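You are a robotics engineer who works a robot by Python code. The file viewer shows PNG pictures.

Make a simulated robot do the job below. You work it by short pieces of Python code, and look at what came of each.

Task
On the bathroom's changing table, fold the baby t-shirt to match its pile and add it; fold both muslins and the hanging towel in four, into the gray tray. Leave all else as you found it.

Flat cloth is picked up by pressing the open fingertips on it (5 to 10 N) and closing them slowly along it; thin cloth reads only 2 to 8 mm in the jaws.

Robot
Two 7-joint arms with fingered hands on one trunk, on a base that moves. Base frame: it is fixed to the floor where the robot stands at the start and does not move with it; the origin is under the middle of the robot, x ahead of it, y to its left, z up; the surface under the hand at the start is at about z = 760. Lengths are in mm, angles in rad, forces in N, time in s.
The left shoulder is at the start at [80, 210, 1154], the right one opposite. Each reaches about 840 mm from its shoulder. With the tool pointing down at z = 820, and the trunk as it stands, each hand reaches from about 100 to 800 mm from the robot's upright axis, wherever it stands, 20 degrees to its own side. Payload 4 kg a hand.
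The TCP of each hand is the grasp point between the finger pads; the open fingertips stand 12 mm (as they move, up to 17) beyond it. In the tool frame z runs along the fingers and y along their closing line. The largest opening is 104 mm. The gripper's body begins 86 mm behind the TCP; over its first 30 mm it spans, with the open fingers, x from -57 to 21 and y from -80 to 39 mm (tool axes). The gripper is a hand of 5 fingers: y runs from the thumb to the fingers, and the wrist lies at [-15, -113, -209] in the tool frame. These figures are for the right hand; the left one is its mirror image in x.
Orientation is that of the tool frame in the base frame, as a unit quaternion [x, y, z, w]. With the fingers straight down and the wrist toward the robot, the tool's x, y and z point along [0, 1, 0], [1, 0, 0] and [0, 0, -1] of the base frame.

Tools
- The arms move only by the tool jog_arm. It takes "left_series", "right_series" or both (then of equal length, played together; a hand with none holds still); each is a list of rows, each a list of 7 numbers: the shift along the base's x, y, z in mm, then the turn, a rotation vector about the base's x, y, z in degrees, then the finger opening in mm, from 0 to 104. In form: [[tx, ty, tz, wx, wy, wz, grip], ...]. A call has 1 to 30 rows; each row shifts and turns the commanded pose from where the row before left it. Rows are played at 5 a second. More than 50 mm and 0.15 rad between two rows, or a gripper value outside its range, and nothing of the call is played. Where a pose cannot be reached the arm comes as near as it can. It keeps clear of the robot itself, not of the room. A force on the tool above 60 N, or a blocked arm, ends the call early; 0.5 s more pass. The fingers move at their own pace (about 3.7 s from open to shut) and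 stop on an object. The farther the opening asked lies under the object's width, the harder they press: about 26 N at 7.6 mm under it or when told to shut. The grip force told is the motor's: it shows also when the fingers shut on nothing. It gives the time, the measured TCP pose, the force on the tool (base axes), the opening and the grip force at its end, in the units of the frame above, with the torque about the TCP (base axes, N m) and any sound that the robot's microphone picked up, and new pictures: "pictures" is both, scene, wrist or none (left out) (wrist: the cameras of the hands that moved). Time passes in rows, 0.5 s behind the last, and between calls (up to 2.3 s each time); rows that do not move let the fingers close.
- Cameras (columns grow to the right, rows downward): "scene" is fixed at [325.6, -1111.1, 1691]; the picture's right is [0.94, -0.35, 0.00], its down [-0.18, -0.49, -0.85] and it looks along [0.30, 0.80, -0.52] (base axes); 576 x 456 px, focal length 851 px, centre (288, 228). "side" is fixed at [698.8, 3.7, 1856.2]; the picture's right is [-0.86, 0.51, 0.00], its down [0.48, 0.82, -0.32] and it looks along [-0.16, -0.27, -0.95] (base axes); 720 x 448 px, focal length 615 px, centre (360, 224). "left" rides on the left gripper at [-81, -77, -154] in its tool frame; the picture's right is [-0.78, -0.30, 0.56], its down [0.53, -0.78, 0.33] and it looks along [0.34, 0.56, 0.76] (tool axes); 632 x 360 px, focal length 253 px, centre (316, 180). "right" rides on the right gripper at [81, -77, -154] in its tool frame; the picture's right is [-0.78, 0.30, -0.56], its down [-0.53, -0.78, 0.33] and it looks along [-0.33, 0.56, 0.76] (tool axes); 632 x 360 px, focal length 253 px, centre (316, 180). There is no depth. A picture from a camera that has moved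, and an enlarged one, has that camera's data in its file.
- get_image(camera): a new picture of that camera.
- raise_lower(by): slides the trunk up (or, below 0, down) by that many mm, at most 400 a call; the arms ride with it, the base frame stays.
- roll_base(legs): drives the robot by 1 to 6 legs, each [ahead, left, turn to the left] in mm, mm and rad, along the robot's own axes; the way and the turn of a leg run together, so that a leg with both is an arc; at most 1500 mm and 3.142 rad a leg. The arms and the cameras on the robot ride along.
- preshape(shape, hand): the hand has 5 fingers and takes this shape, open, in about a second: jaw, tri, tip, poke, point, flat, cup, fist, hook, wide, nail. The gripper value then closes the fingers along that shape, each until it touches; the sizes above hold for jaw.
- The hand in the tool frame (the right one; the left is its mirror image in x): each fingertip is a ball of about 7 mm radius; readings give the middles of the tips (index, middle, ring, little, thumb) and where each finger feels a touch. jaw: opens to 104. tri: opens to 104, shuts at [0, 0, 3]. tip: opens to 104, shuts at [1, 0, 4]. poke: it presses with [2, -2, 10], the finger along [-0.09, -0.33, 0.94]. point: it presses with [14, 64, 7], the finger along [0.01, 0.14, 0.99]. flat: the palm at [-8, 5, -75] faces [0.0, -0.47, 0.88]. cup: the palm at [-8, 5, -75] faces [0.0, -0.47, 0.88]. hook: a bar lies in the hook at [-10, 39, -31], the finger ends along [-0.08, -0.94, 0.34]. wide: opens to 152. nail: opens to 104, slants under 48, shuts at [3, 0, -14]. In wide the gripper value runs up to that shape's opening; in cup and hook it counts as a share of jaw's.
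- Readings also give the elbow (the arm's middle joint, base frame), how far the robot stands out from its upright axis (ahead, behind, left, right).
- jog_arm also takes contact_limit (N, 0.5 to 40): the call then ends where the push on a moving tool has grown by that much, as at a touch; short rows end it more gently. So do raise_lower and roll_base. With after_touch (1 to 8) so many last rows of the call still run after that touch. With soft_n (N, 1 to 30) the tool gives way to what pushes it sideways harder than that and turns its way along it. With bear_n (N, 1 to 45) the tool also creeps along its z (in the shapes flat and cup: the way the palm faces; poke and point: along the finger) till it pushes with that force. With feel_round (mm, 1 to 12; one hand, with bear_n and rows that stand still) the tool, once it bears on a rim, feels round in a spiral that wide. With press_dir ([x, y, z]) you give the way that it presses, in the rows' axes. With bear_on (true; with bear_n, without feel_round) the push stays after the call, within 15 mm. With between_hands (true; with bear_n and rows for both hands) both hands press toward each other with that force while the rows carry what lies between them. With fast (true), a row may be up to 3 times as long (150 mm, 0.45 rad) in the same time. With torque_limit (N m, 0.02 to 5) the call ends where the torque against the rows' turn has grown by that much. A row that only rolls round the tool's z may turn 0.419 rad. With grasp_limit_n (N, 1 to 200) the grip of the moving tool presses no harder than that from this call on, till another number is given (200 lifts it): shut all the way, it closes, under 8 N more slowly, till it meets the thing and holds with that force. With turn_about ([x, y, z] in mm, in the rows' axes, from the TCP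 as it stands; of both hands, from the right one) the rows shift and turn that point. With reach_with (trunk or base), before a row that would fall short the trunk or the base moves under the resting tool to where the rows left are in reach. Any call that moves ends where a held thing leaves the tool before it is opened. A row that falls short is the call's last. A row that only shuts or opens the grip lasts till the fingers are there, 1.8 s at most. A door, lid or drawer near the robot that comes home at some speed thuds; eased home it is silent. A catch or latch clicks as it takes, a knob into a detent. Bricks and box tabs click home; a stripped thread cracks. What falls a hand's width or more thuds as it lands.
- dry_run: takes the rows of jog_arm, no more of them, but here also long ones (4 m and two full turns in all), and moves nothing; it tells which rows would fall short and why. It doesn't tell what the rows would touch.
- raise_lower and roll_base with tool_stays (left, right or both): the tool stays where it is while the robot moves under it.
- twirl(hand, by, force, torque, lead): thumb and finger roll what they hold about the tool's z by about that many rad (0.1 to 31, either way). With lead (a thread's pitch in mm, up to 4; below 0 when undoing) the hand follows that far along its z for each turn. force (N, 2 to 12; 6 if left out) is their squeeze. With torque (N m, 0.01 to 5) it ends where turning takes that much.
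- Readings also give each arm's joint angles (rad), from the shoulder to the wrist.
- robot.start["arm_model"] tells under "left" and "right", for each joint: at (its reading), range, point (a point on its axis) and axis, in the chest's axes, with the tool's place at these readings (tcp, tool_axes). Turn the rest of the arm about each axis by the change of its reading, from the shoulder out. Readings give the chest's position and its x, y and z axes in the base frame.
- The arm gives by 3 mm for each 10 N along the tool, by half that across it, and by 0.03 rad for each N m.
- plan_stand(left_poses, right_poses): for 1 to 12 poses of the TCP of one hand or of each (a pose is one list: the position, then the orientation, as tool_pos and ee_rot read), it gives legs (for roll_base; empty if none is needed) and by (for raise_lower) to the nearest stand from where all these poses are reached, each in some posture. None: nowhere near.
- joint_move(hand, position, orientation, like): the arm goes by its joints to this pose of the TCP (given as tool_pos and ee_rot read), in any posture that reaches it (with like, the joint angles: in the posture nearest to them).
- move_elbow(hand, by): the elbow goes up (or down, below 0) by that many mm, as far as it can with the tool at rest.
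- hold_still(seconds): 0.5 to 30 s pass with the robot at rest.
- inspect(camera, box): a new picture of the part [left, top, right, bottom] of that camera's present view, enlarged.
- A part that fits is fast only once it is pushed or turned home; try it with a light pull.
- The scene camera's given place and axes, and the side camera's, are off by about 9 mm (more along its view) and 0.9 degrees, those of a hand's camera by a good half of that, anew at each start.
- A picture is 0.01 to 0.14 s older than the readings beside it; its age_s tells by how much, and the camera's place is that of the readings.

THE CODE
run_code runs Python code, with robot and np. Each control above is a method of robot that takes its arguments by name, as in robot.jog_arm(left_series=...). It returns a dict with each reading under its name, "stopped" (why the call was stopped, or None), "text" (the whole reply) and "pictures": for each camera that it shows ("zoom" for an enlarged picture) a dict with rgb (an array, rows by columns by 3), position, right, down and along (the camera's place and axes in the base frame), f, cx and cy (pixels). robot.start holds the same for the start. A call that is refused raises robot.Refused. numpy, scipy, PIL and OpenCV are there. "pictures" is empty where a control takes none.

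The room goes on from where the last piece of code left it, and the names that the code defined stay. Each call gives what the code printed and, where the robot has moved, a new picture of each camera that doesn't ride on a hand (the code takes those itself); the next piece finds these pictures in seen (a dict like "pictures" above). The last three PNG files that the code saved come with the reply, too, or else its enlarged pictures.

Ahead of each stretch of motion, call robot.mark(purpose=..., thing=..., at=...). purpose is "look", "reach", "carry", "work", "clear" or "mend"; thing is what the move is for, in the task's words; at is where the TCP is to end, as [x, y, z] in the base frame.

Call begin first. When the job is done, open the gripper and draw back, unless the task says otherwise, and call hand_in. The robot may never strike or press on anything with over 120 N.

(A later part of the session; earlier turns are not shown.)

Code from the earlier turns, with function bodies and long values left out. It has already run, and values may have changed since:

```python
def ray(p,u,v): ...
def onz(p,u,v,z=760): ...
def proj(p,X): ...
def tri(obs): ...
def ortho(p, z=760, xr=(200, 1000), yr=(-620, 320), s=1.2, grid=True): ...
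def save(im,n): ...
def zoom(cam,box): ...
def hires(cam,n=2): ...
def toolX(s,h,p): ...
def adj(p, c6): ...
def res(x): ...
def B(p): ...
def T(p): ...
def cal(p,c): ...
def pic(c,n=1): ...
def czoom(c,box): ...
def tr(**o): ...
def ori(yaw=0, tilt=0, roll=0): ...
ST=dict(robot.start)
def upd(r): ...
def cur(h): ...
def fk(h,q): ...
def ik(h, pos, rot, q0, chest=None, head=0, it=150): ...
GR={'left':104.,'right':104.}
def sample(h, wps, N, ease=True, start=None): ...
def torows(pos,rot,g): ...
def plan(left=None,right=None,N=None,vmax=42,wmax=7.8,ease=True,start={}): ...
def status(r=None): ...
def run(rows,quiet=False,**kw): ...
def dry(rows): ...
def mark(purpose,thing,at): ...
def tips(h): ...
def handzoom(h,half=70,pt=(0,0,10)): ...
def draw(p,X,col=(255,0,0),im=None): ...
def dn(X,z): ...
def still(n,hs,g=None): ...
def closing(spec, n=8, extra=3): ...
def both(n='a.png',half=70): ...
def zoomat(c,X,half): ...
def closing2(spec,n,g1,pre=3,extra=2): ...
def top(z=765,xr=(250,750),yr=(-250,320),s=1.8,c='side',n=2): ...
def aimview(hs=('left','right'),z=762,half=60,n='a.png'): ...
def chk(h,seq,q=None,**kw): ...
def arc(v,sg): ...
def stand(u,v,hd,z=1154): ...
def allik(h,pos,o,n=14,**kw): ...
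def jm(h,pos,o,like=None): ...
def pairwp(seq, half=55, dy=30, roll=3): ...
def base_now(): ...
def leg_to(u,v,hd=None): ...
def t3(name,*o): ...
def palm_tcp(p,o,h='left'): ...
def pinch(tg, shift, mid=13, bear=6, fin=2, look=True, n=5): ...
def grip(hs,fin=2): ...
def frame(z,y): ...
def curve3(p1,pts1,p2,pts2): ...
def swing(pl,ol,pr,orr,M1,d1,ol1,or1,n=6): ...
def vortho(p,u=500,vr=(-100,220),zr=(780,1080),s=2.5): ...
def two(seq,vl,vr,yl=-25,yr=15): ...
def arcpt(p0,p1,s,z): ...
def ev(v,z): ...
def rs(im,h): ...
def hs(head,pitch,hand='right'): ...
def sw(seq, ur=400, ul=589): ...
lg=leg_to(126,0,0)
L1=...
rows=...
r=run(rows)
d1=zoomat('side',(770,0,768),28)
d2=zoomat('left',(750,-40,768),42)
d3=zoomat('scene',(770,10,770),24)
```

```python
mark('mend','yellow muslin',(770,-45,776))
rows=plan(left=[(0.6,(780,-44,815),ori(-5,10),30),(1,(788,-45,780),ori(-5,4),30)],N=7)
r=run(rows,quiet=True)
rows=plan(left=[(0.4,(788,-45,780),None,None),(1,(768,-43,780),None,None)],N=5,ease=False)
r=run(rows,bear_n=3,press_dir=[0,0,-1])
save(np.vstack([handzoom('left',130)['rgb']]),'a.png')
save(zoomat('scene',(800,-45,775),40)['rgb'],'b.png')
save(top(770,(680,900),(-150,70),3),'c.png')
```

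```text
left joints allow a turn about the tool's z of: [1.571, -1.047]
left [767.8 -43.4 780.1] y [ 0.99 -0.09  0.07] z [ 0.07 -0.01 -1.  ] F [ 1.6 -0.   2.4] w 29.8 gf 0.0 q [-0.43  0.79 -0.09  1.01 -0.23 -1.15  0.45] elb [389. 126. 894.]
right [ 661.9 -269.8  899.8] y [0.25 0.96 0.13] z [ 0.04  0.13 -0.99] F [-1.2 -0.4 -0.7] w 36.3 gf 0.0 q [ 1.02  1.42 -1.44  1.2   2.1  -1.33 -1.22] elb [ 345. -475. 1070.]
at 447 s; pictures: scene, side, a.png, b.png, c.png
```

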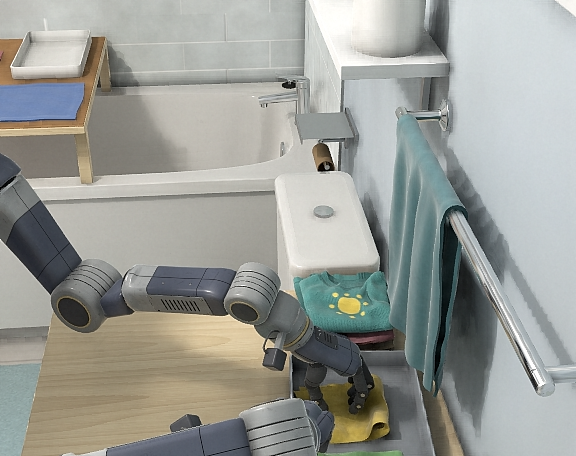

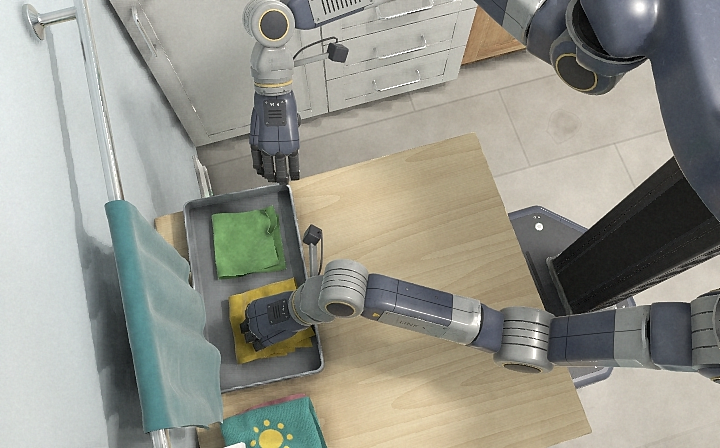

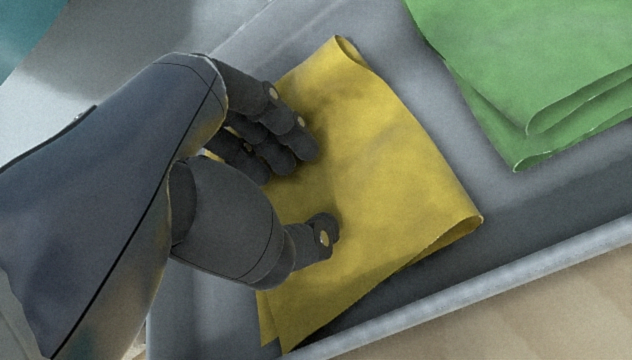

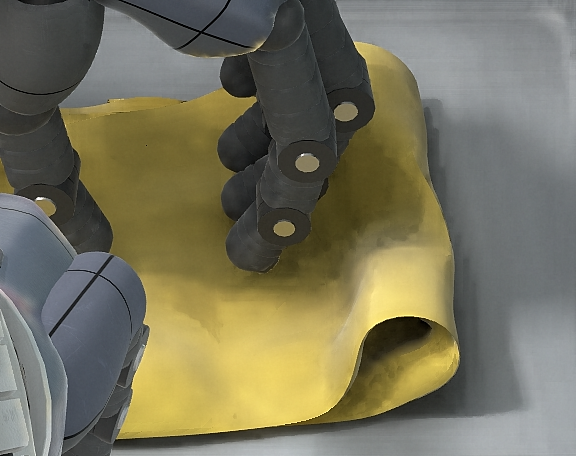

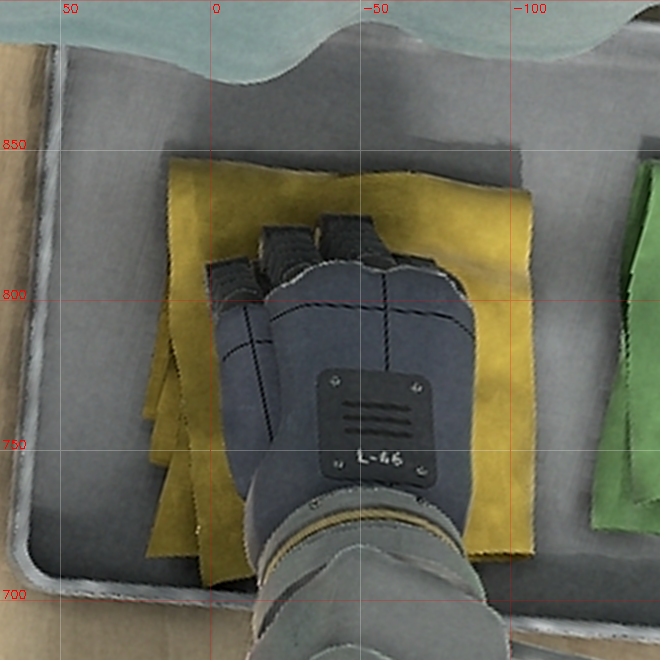

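```python
mark('mend','yellow muslin',(834,-46,780))
rows=plan(left=[(0.3,(775,-43,803),ori(-5,8),42),(0.72,(819,-45,803),ori(-5,10),44),(1,(821,-45,781),ori(-5,3),44)],N=9)
r=run(rows,quiet=True)
i1=zoomat('scene',(815,-45,778),36)['rgb']
print(tips('left').round(0),ST['left_force'])
r=run(closing2({'left':13},7,18,pre=0,extra=1))
i2=zoomat('scene',(815,-45,778),36)['rgb']
save(np.hstack([i1,i2]),'a.png')
save(handzoom('left',90)['rgb'],'b.png')
save(top(770,(680,900),(-150,70),3),'c.png')
```

```text
[[849. -53. 778.]
 [851. -37. 778.]
 [853. -19. 781.]
 [855.  -4. 794.]
 [792. -42. 776.]] [-0.6, 0.6, 0.7]
STOPPED stopped in row 5 (left hand): the held thing left the tool; the commanded pose is now the measured one
  left joints allow a turn about the tool's z of: [0.873, -0.524]
  stopped in row 5 (left hand): the held thing left the tool; the commanded pose is now the measured one
left [830.3 -45.2 779.9] y [ 0.99 -0.09  0.05] z [ 0.05 -0.   -1.  ] F [-1.9  0.5  0.6] w 25.6 gf 9.0 q [-0.4   1.04 -0.07  0.59 -0.21 -0.98  0.44] elb [436. 112. 949.]
right [ 662.1 -269.8  899.7] y [0.25 0.96 0.13] z [ 0.04  0.13 -0.99] F [-1.3 -0.4 -0.8] w 36.3 gf 0.1 q [ 1.02  1.42 -1.44  1.2   2.1  -1.33 -1.22] elb [ 344. -475. 1070.]
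at 451 s; pictures: scene, side, a.png, b.png, c.png
```

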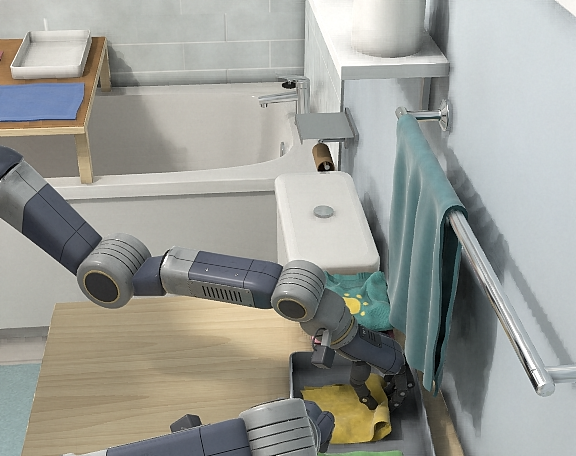

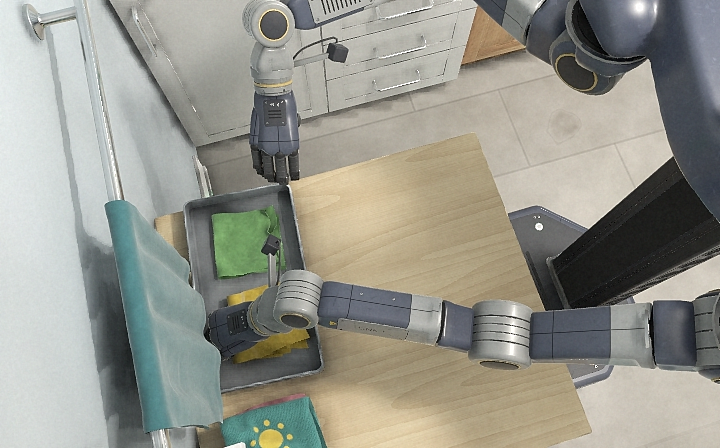

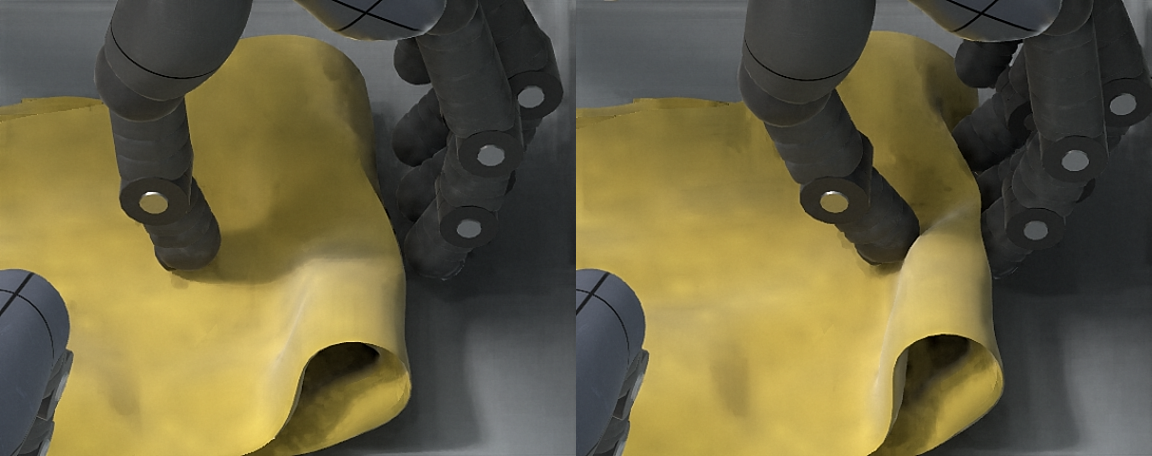

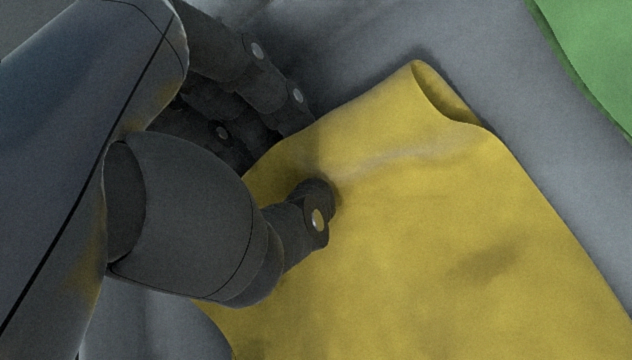

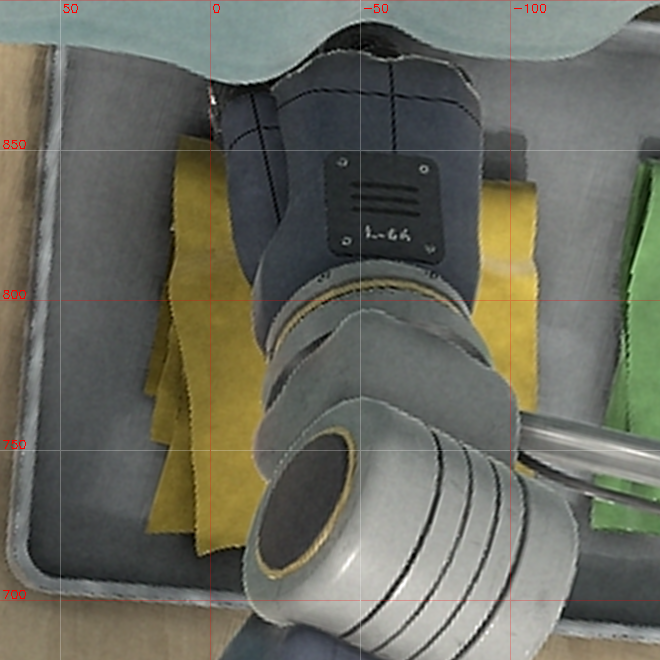

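```python
GR['left']=24
rows=plan(left=[(0.6,(832,-45,780),None,8),(1,(832,-45,780),None,2.5)],N=6,ease=False);rows['left']+=[[0,0,0,0,0,0,2.5]]*2
r=run(rows)
if r['stopped']:
    r=run({'left':[[0,0,0,0,0,0,2.5]]*5})
i1=zoomat('scene',(815,-45,778),36)['rgb']
save(i1,'a.png');save(handzoom('left',70)['rgb'],'b.png')
```

```text
left_mean force: [-1.81, 0.08, 0.64]
  right_mean force: [-1.29, -0.09, -0.68]
  left joints allow a turn about the tool's z of: [0.873, -0.524]
left [831.9 -45.2 779.9] y [ 0.99 -0.09  0.05] z [ 0.05 -0.   -1.  ] F [-1.8 -0.3  0.7] w 12.2 gf 12.0 q [-0.4   1.04 -0.07  0.58 -0.21 -0.97  0.44] elb [437. 111. 950.]
right [ 662.  -269.8  899.7] y [0.25 0.96 0.13] z [ 0.04  0.13 -0.99] F [-1.1 -0.4 -0.6] w 36.3 gf 0.2 q [ 1.02  1.42 -1.44  1.2   2.1  -1.33 -1.22] elb [ 344. -475. 1070.]
at 453 s; pictures: scene, side, a.png, b.png
```

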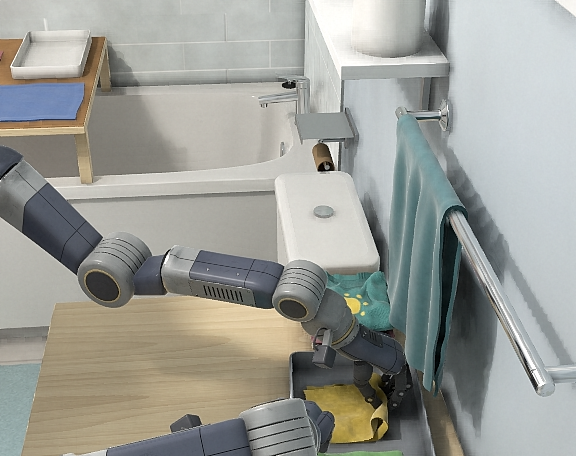

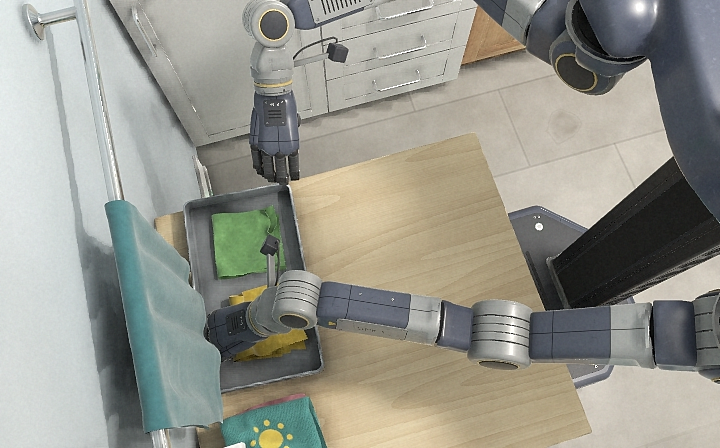

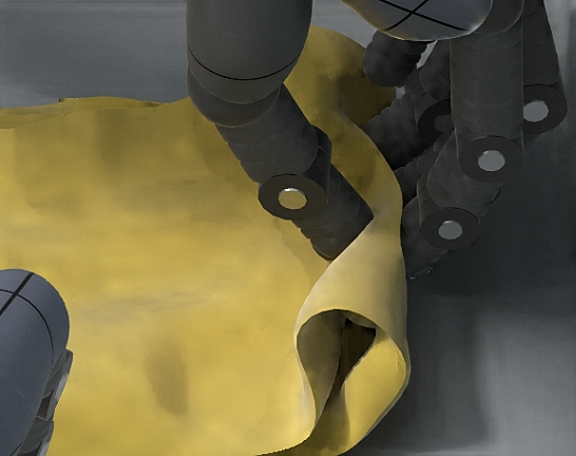

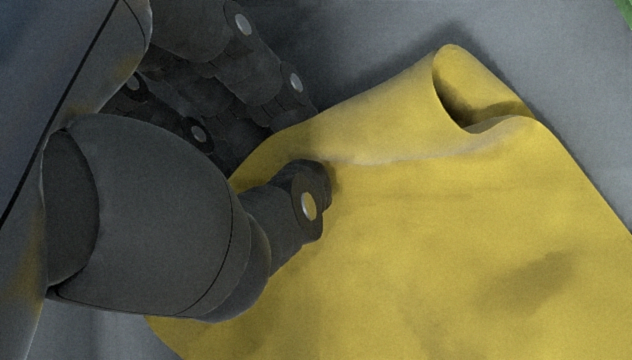

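```python
mark('mend','yellow muslin',(750,-42,895))
rows=plan(left=[(0.35,(815,-45,815),ori(-5,8),None),(0.7,(778,-43,865),ori(-5,12),None),(1,(750,-42,895),ori(-5,12),None)],N=8)
r=run(rows)
e1=zoomat('scene',(750,-45,830),50);e2=zoomat('right',(750,-60,830),60);e3=handzoom('left',130)
save(e1['rgb'],'a.png');save(np.vstack([e2['rgb'],e3['rgb']]),'b.png')
```

```text
left joints allow a turn about the tool's z of: [2.094, -1.571]
left [749.7 -41.9 895.1] y [ 0.97 -0.09  0.21] z [ 0.2  -0.02 -0.98] F [-0.5 -0.1  0.3] w 11.6 gf 12.6 q [-0.45  0.82 -0.11  1.33 -0.28 -1.36  0.42] elb [393. 121. 898.]
right [ 662.  -269.8  899.6] y [0.25 0.96 0.13] z [ 0.04  0.13 -0.99] F [-1.3 -0.2 -0.8] w 36.3 gf 0.1 q [ 1.02  1.42 -1.44  1.2   2.1  -1.33 -1.22] elb [ 345. -475. 1070.]
at 457 s; pictures: scene, side, a.png, b.png
```

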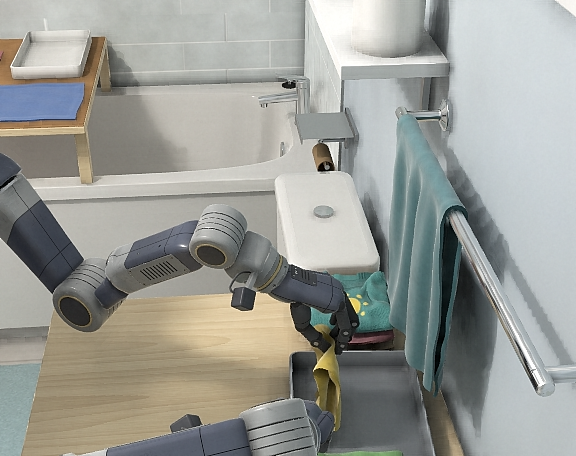

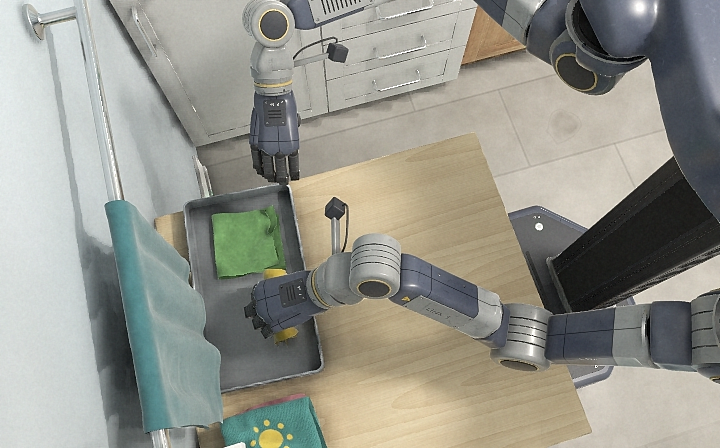

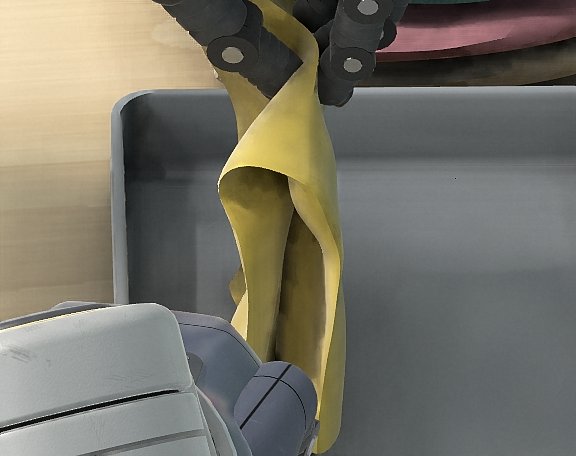

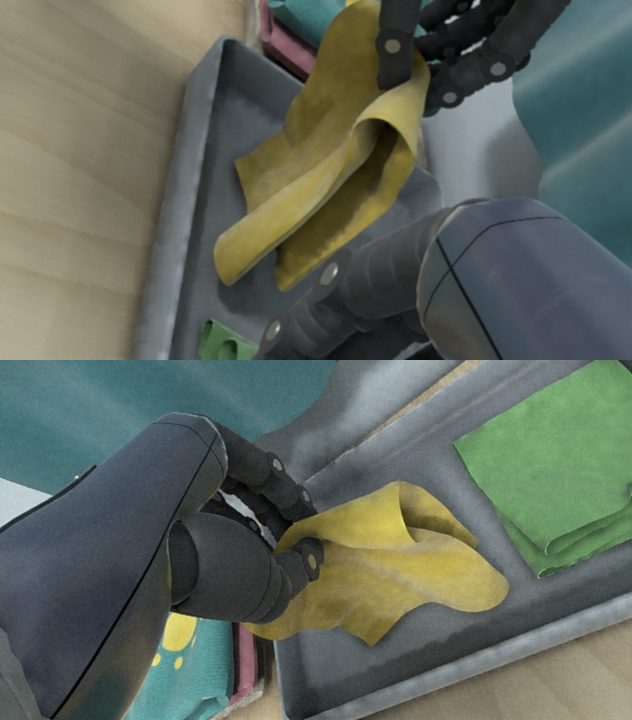

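```python
t3('near tube end',(e2,228,285),(e3,500,243))
t3('far tube end',(e2,283,290),(e1,320,453))
t3('near free corner',(e2,235,161),(e3,374,286))
t3('fold right end',(e2,378,120),(e1,260,167),(e3,398,125))
save(zoomat('scene',(750,-60,800),30)['rgb'],'a.png');save(zoomat('side',(750,-40,820),35)['rgb'],'b.png')
```

```text
near tube end [ 725. -103.  775.] [[np.float64(-12.0), np.float64(-7.0)], [np.float64(-4.0), np.float64(-12.0)]]
far tube end [ 751. -114.  798.] [[np.float64(-1.0), np.float64(2.0)], [np.float64(-0.0), np.float64(-3.0)]]
near free corner [735.  -7. 773.] [[np.float64(-2.0), np.float64(-1.0)], [np.float64(-0.0), np.float64(-2.0)]]
fold right end [730. -99. 905.] [[np.float64(20.0), np.float64(5.0)], [np.float64(-4.0), np.float64(-1.0)], [np.float64(7.0), np.float64(17.0)]]
at 457 s; pictures: a.png, b.png
```

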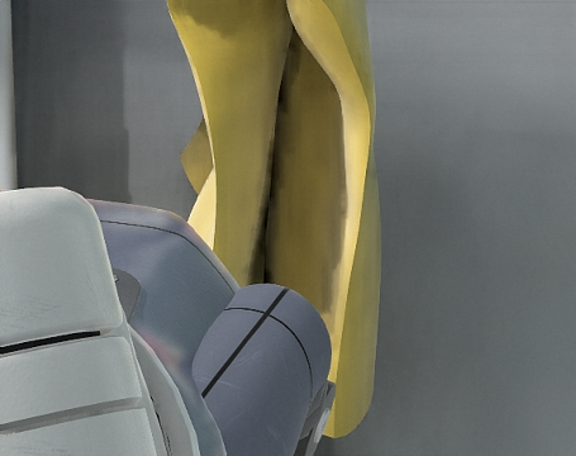

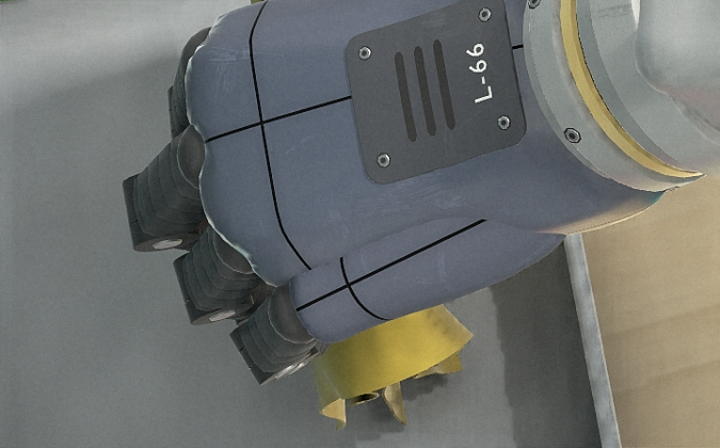

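```python
L1=[(0.2,(755,-52,915),ori(-35,14),None),(0.4,(768,-82,912),ori(-72,22),None),(0.54,(776,-98,893),ori(-90,26),None),(0.66,(778,-85,866),ori(-92,24),None),(0.85,(779,-45,824),ori(-92,12),None),(1,(780,-18,794),ori(-92,2),None)]
rows=plan(left=L1,N=20)
print(len(rows['left']));dry(rows)
chk('left',[(w[1],w[2]) for w in L1],ST['left_joint angles'],**stand(*base_now(),1119))
```

```text
30
30 rows: left hand would fall short: row 17, 19 (row 17: joint 4 at its end (1 is at the shoulder); short by 7.0 mm and 0.017 rad; the last pose is in reach with the trunk moved by -100.0 mm; with reach_with the robot looks for a place from which the rows are in reach)
left fingertips at the last pose, as now bent (base frame): [[744.0, -213.0, 791.0], [759.0, -218.0, 792.0], [778.0, -219.0, 793.0], [791.0, -225.0, 806.0], [753.0, -199.0, 794.0]]
left (755, -52, 915) [-0.13  0.89 -0.36  1.3   0.38 -1.24 -0.05] err 0.0 m 0.77 [428. 187. 915.] [ 632.   53. 1091.]
left (768, -82, 912) [ 0.    1.1  -0.55  0.83  1.28 -1.14 -0.92] err 0.0 m 0.8 [468. 220. 969.] [ 725.   97. 1063.]
left (776, -98, 893) [-0.19  1.43 -0.06  0.03  1.18 -1.33 -1.62] err 29.3 m 0.0 [ 497.  155. 1057.] [ 791.   95. 1045.]
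left (778, -85, 866) [-0.17  1.46  0.05  0.03  1.05 -1.33 -1.71] err 108.7 m 0.0 [ 499.  158. 1067.] [ 795.  107. 1064.]
left (779, -45, 824) [-0.17  1.5  -0.02  0.03  0.92 -1.27 -1.72] err 181.5 m 0.0 [ 501.  159. 1078.] [ 797.  107. 1088.]
left (780, -18, 794) [-0.19  1.5  -0.1   0.03  0.83 -1.24 -1.68] err 199.3 m 0.0 [ 500.  154. 1079.] [ 795.   93. 1089.]
at 457 s; pictures: scene, side
```

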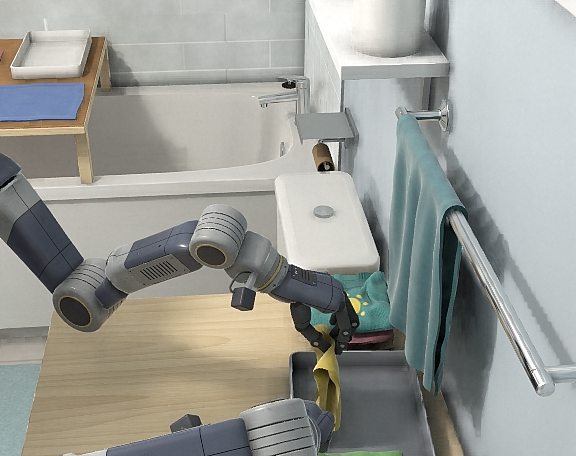

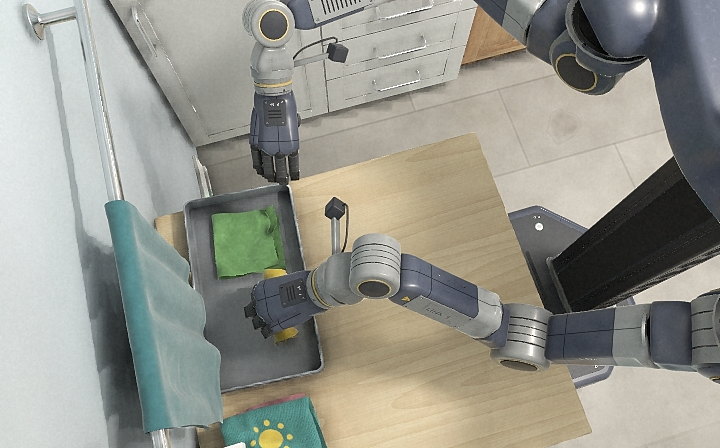

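```python
print(ori(-90,0,6).apply([0,0,1]))
rl=6 if ori(-90,0,6).apply([0,0,1])[0]>0 else -6
L1=[(0.27,(755,-52,915),ori(-35,14,rl*0.3),None),(0.5,(768,-82,912),ori(-72,22,rl*0.8),None),(0.63,(777,-98,893),ori(-87,25,rl),None),(0.73,(779,-85,866),ori(-89,23,rl),None),(0.88,(781,-45,824),ori(-89,12,rl),None),(1,(783,-18,794),ori(-89,2,rl),None)]
rows=plan(left=L1,N=20)
print(len(rows['left']));dry(rows)
chk('left',[(w[1],w[2]) for w in L1],ST['left_joint angles'],**stand(*base_now(),1119))
```

```text
[ 1.04528463e-01  1.96692271e-17 -9.94521895e-01]
27
27 rows: every row is in reach
left fingertips at the last pose, as now bent (base frame): [[748.0, -214.0, 791.0], [763.0, -218.0, 794.0], [781.0, -218.0, 796.0], [793.0, -223.0, 811.0], [756.0, -200.0, 794.0]]
left (755, -52, 915) [-0.16  0.88 -0.34  1.31  0.33 -1.25 -0.06] err 0.0 m 0.76 [425. 181. 914.] [ 628.   47. 1091.]
left (768, -82, 912) [ 0.02  1.06 -0.57  0.93  1.21 -1.09 -0.88] err 0.0 m 0.9 [461. 225. 957.] [ 709.   92. 1064.]
left (777, -98, 893) [-0.11  1.18 -0.37  0.51  1.36 -1.23 -1.38] err 0.0 m 0.47 [478. 186. 989.] [ 760.   93. 1035.]
left (779, -85, 866) [-0.12  1.2  -0.32  0.39  1.32 -1.26 -1.49] err 0.0 m 0.35 [480. 181. 994.] [ 769.  101. 1015.]
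left (781, -45, 824) [-0.09  1.21 -0.46  0.35  1.26 -1.26 -1.48] err 0.0 m 0.32 [482. 192. 998.] [ 771.  109. 1005.]
left (783, -18, 794) [-0.11  1.24 -0.55  0.28  1.18 -1.25 -1.47] err 0.0 m 0.25 [ 486.  189. 1007.] [ 774.  103. 1000.]
at 457 s; pictures: scene, side
```

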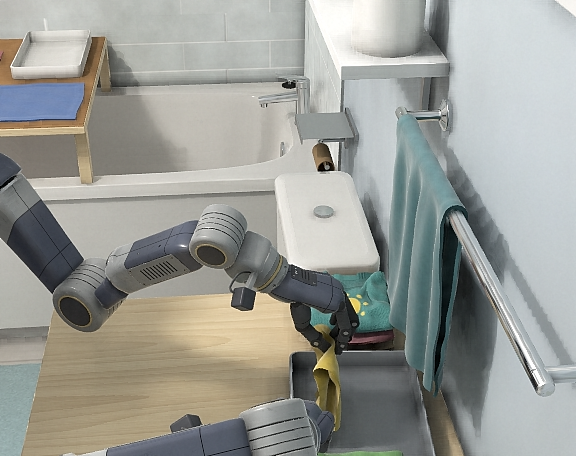

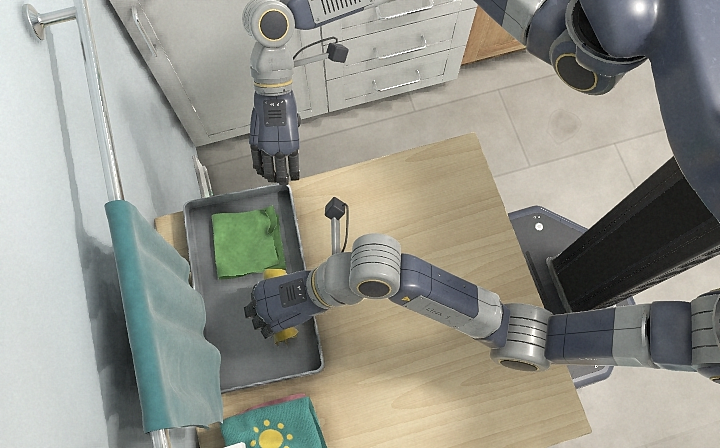

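```python
mark('mend','yellow muslin',(777,-98,893))
La=[(0.43,L1[0][1],L1[0][2],None),(0.8,L1[1][1],L1[1][2],None),(1,L1[2][1],L1[2][2],None)]
r=run(plan(left=La,N=12))
e1=zoomat('scene',(777,-95,830),50);e2=zoomat('right',(777,-95,830),70);e3=handzoom('left',150)
save(e1['rgb'],'a.png');save(np.vstack([e2['rgb'],e3['rgb']]),'b.png')
```

```text
left joints allow a turn about the tool's z of: [0.175, -2.793]
left [777.2 -97.8 892.3] y [ 0.05 -0.9   0.42] z [ 0.12 -0.42 -0.9 ] F [-1.7 -0.2  0.3] w 10.6 gf 12.0 q [-0.2   1.15  0.01  0.55  1.02 -1.32 -1.4 ] elb [468. 154. 978.]
right [ 661.9 -269.7  899.8] y [0.25 0.96 0.13] z [ 0.04  0.13 -0.99] F [-1.3 -0.3 -0.8] w 36.3 gf 0.0 q [ 1.02  1.42 -1.44  1.2   2.1  -1.33 -1.22] elb [ 344. -475. 1070.]
at 461 s; pictures: scene, side, a.png, b.png
```

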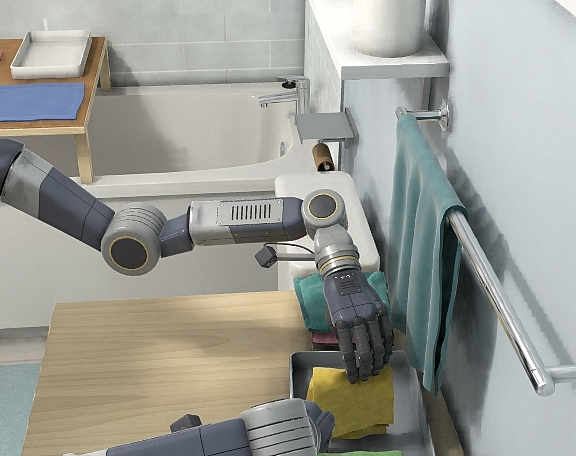

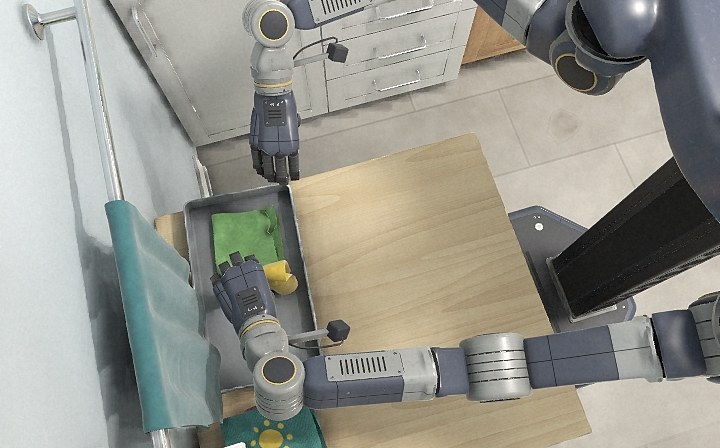

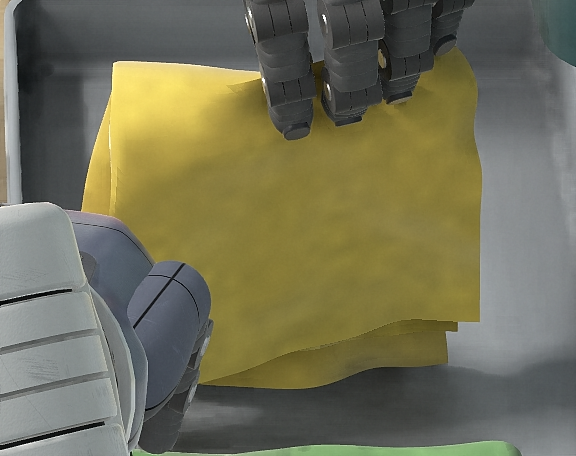

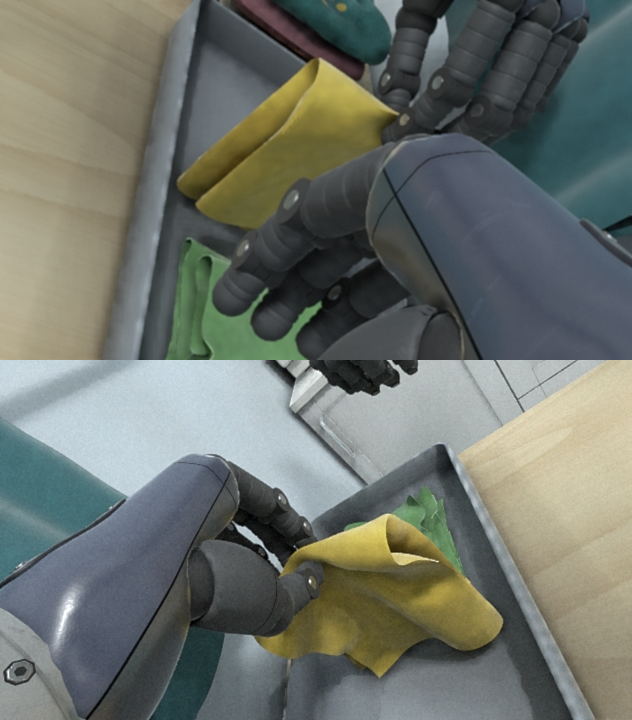

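```python
t3('long free corner',(e1,447,364),(e3,381,317))
t3('long tube end',(e2,180,187),(e3,500,270))
print(onz(e1,480,321,795).round(0),onz(e1,300,388,772).round(0))
```

```text
long free corner [828. -91. 756.] [[np.float64(-18.0), np.float64(11.0)], [np.float64(-8.0), np.float64(2.0)]]
long tube end [717. -90. 769.] [[np.float64(-2.0), np.float64(-1.0)], [np.float64(-2.0), np.float64(-0.0)]]
[ 839. -107.  795.] [ 781. -108.  772.]
at 461 s; pictures: none, as the robot has not moved
```

```python
mark('mend','yellow muslin',(785,-3,795))
Lb=[(0.25,(779,-70,880),ori(-89,24,rl),None),(0.52,(781,-40,852),ori(-89,18,rl),None),(0.8,(783,-15,818),ori(-89,8,rl),None),(1,(785,-4,796),ori(-89,0,rl),None)]
rows=plan(left=Lb,N=10);dry(rows)
r=run(rows)
e1=zoomat('scene',(780,-55,780),45);e2=zoomat('right',(777,-60,780),50);e3=handzoom('left',150)
save(e1['rgb'],'a.png');save(np.vstack([e2['rgb'],e3['rgb']]),'b.png');save(top(770,(680,900),(-180,70),3),'c.png')
```

```text
10 rows: every row is in reach
left fingertips at the last pose, as now bent (base frame): [[753.0, -200.0, 793.0], [769.0, -204.0, 795.0], [786.0, -205.0, 799.0], [798.0, -210.0, 813.0], [761.0, -187.0, 797.0]]
  left joints allow a turn about the tool's z of: [0.0, -2.618]
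left [784.4  -4.  796.6] y [ 0.02 -1.    0.  ] z [ 0.11  0.   -0.99] F [ 0.2 -0.   1.5] w 8.3 gf 12.4 q [-0.14  1.2  -0.18  0.36  0.79 -1.34 -1.47] elb [478. 174. 993.]
right [ 662.  -269.8  899.7] y [0.25 0.96 0.13] z [ 0.04  0.13 -0.99] F [-1.5 -0.4 -0.7] w 36.3 gf 0.1 q [ 1.02  1.42 -1.44  1.2   2.1  -1.33 -1.22] elb [ 344. -475. 1070.]
at 464 s; pictures: scene, side, a.png, b.png, c.png
```

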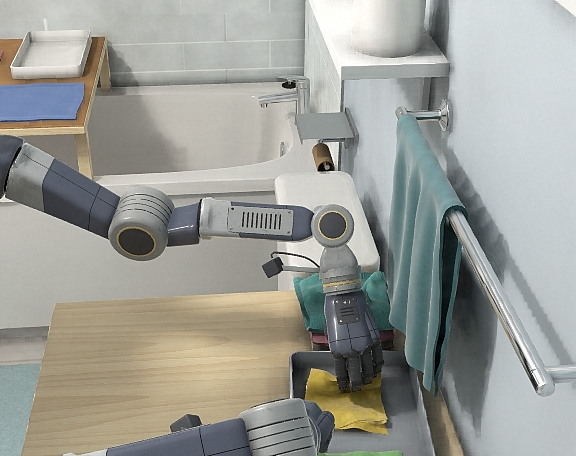

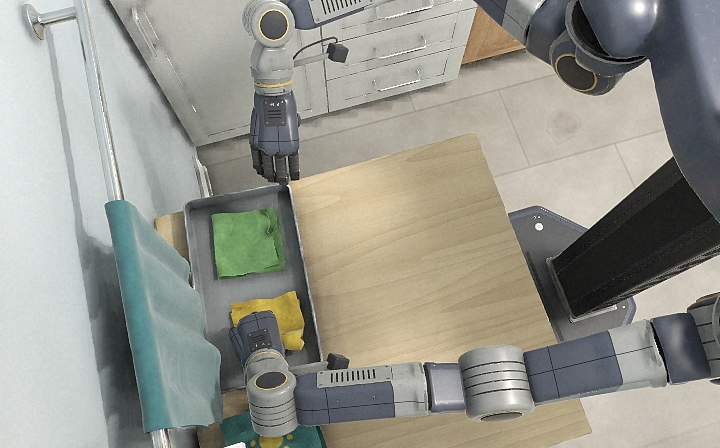

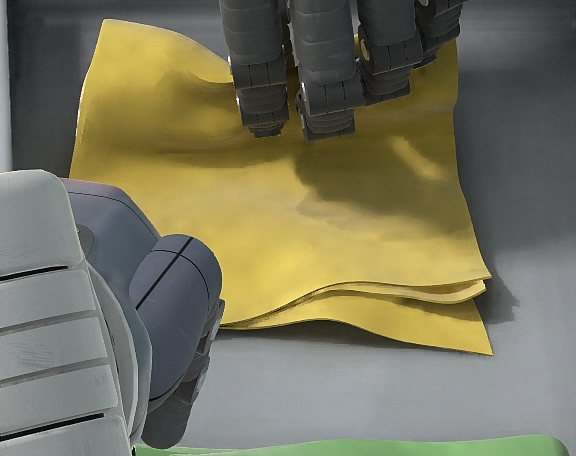

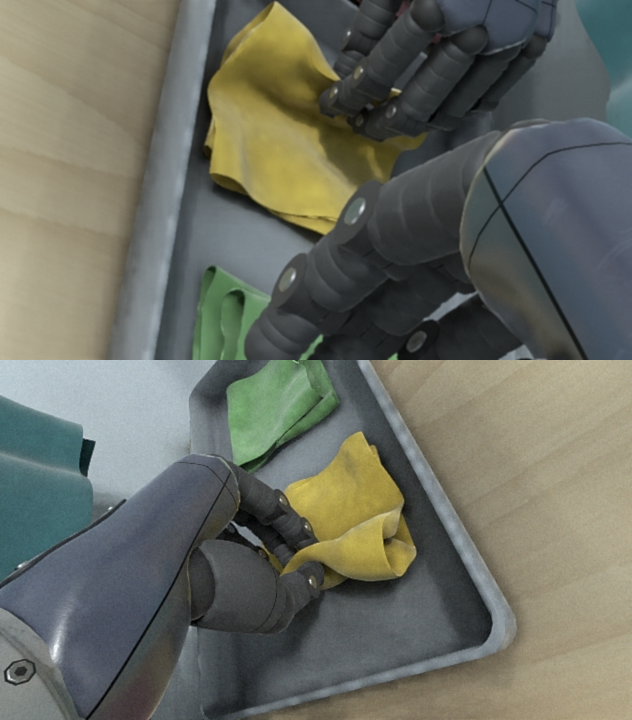

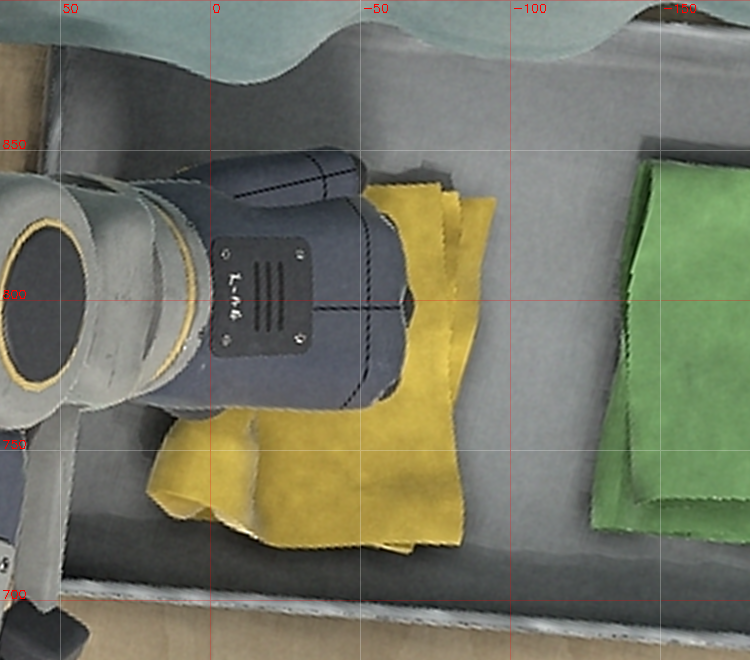

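```python
mark('clear','yellow muslin',(700,30,900))
rows=plan(left=[(0.17,(785,-12,786),ori(-89,8,rl),2.5),(0.36,(785,-8,787),ori(-89,0,rl),18),(0.52,(785,16,788),ori(-89,-7,rl),18),(0.66,(783,16,820),ori(-87,-4,rl),22),(1,(700,30,905),ori(-50,12,0),30)],N=16,ease=False)
dry(rows)
r=run(rows)
e1=zoomat('scene',(780,-55,780),45);e3=zoomat('left',(780,-45,775),70)
save(e1['rgb'],'a.png');save(e3['rgb'],'b.png');save(top(770,(680,900),(-290,70),2.4),'c.png')
```

```text
16 rows: every row is in reach
left fingertips at the last pose, as now bent (base frame): [[687.0, -151.0, 904.0], [702.0, -143.0, 905.0], [715.0, -131.0, 906.0], [728.0, -125.0, 919.0], [685.0, -135.0, 904.0]]
  left joints allow a turn about the tool's z of: [2.094, -3.491]
left [698.4  30.5 905.3] y [ 0.63 -0.75  0.21] z [ 0.13 -0.16 -0.98] F [-0.9  1.   0.7] w 30.4 gf 0.1 q [-0.06  0.73 -0.09  1.53  0.58 -1.54 -0.52] elb [393. 199. 882.]
right [ 661.8 -269.8  899.8] y [0.25 0.96 0.13] z [ 0.04  0.13 -0.99] F [-1.5 -0.4 -0.9] w 36.3 gf 0.1 q [ 1.02  1.42 -1.44  1.2   2.1  -1.33 -1.22] elb [ 345. -475. 1070.]
at 468 s; pictures: scene, side, a.png, b.png, c.png
```

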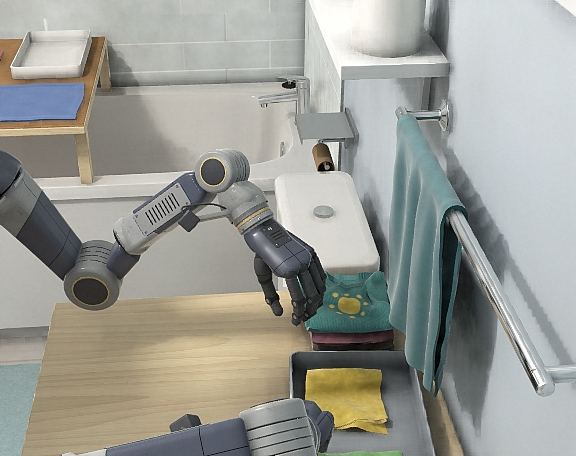

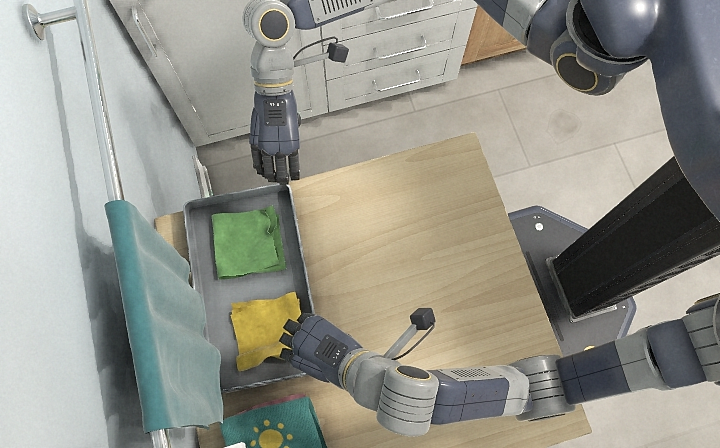

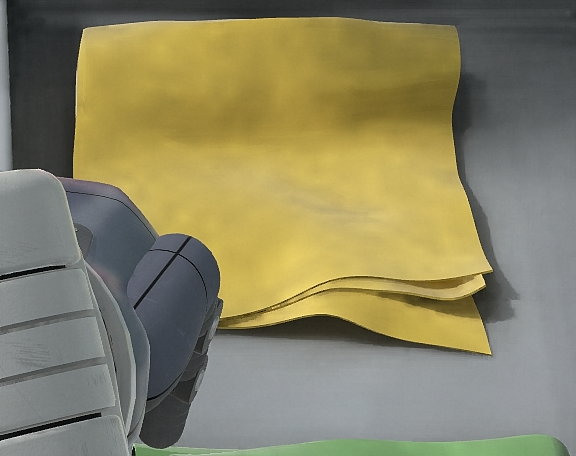

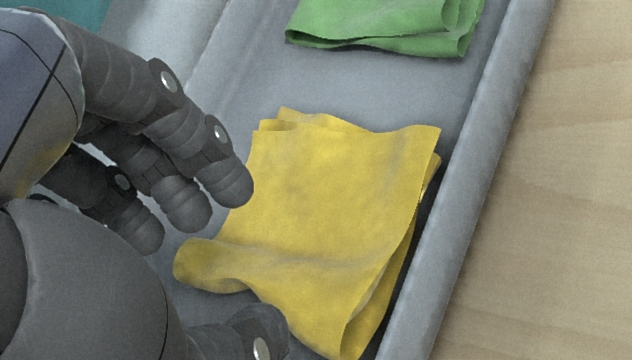

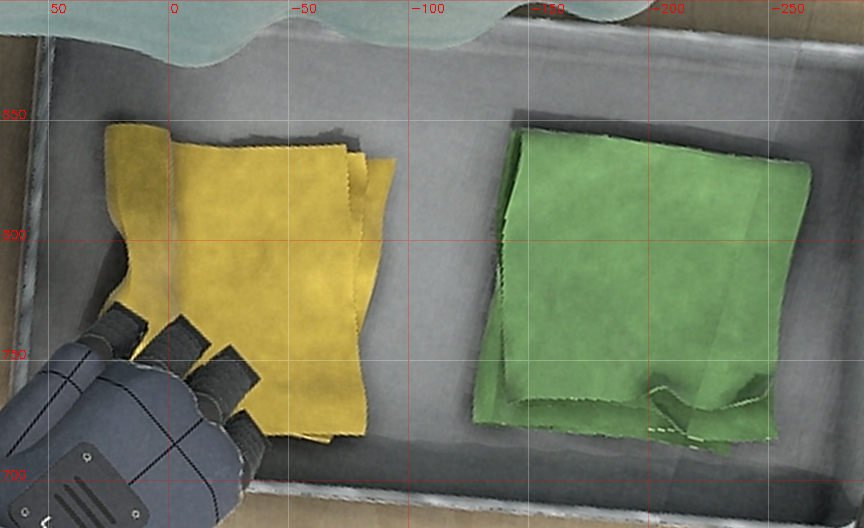

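```python
e2=zoomat('side',(800,10,785),35)
save(e2['rgb'],'a.png')
t3('far fold top',(e1,458,28),(e3,176,255))
t3('near fold top',(e1,84,28),(e3,360,358))
save(zoomat('scene',(875,-20,1030),170)['rgb'],'b.png')
save(np.vstack([pic('left')['rgb'],pic('right')['rgb']]),'c.png')
```

```text
far fold top [845.  16. 790.] [[np.float64(-2.0), np.float64(2.0)], [np.float64(-1.0), np.float64(-0.0)]]
near fold top [726.  37. 780.] [[np.float64(-11.0), np.float64(8.0)], [np.float64(-10.0), np.float64(-1.0)]]
at 468 s; pictures: a.png, b.png, c.png
```

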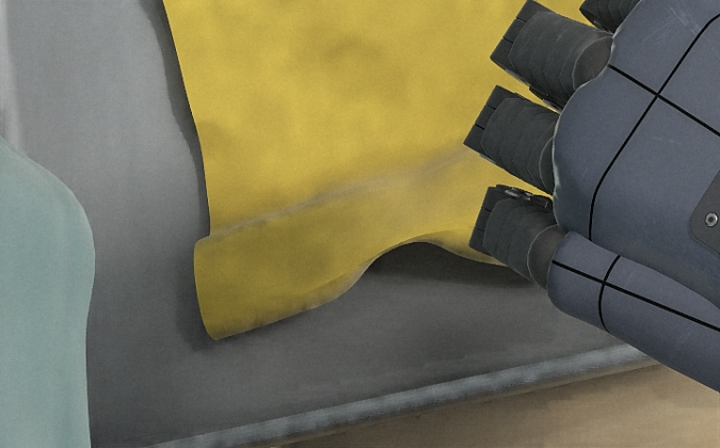

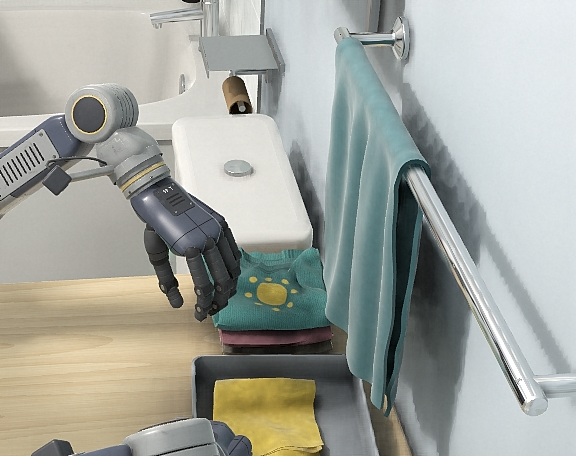

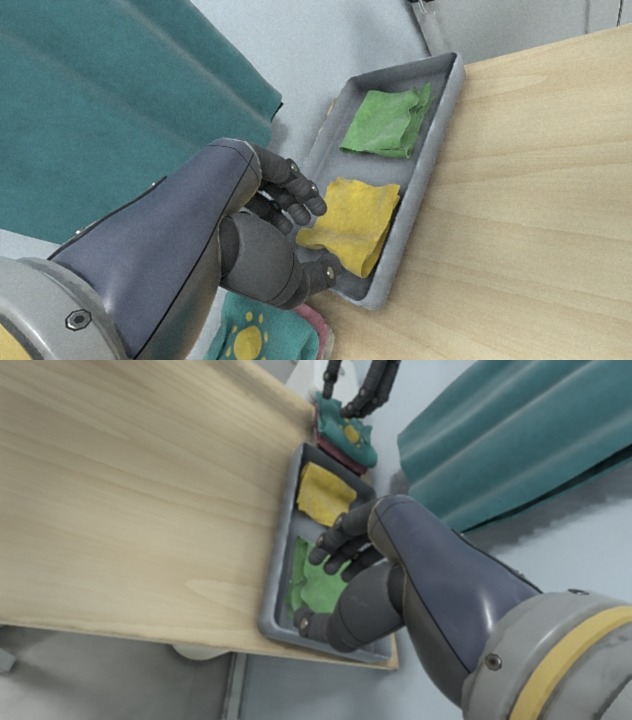

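```python
mark('work','yellow muslin',(797,18,779))
rows=plan(left=[(0.7,(790,12,815),ori(-84,-12,4),8),(1,(795,13,786),ori(-86,-14,4),8)],N=8)
dry(rows)
r=run(rows,quiet=True)
rows=plan(left=[(0.4,(795,13,786),None,None),(1,(795,22,786),None,None)],N=5,ease=False)
r=run(rows,bear_n=4,press_dir=[0,0,-1])
mark('reach','towel',(760,70,1000))
rows=plan(left=[(0.25,(790,22,825),ori(-80,-8,3),14),(0.6,(745,45,910),ori(-45,12),30),(1,(750,75,1020),ori(-15,28),40)],
          right=[(0.4,(680,-240,940),ori(55,14),40),(1,(750,-125,1020),ori(15,28),40)],N=14)
dry(rows)
r=run(rows)
save(zoomat('scene',(780,-55,780),45)['rgb'],'a.png');save(top(770,(680,900),(-290,70),2.4),'b.png')
save(np.vstack([pic('left')['rgb'],pic('right')['rgb']]),'c.png')
```

```text
10 rows: left hand would fall short: row 9 (row 9: joint 4 at its end (1 is at the shoulder); short by 9.0 mm and 0.017 rad; the last pose is in reach with the trunk moved by -100.0 mm; with reach_with the robot looks for a place from which the rows are in reach)
left fingertips at the last pose, as now bent (base frame): [[768.0, -196.0, 776.0], [785.0, -199.0, 777.0], [801.0, -203.0, 782.0], [814.0, -212.0, 794.0], [781.0, -155.0, 788.0]]
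  left hand out of reach, approached as far as the arm can: row 2 (row 2: joint 4 at its end (1 is at the shoulder); short by 1.0 mm and 0.0 rad)
  left joints allow a turn about the tool's z of: [0.0, -2.269]
left [793.9  13.2 790.1] y [ 0.09 -0.97 -0.22] z [ 0.06  0.23 -0.97] F [ 0.1 -0.1  1.4] w 6.3 gf 0.0 q [-0.21  1.39 -0.25  0.04  0.65 -1.25 -1.38] elb [ 493.  151. 1044.]
right [ 662.  -269.8  899.7] y [0.25 0.96 0.13] z [ 0.04  0.13 -0.99] F [-0.6 -0.9 -0.9] w 36.3 gf 0.0 q [ 1.02  1.42 -1.44  1.2   2.1  -1.33 -1.22] elb [ 344. -475. 1070.]
19 rows: every row is in reach
left fingertips at the last pose, as now bent (base frame): [[755.0, -117.0, 1021.0], [763.0, -102.0, 1021.0], [771.0, -87.0, 1024.0], [773.0, -72.0, 1036.0], [739.0, -102.0, 1011.0]]
right fingertips at the last pose, as now bent (base frame): [[723.0, -293.0, 1028.0], [723.0, -310.0, 1028.0], [722.0, -327.0, 1032.0], [718.0, -342.0, 1043.0], [677.0, -300.0, 1005.0]]
  left joints allow a turn about the tool's z of: [3.142, -3.142]
  right joints allow a turn about the tool's z of: [2.618, -0.175]
left [ 751.4   75.  1019.1] y [ 0.85 -0.23  0.47] z [ 0.45 -0.13 -0.88] F [-0.5 -0.5 -0.1] w 37.8 gf 0.0 q [-0.12  0.8  -0.08  1.72  0.11 -1.38 -0.  ] elb [409. 185. 896.]
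right [ 750.4 -124.8 1019.9] y [0.86 0.23 0.47] z [ 0.45  0.12 -0.88] F [-1.1  0.  -0.3] w 40.0 gf 0.1 q [ 0.81  1.64 -1.5   1.74  0.76 -0.82  1.02] elb [ 399. -443. 1137.]
at 477 s; pictures: scene, side, a.png, b.png, c.png
```

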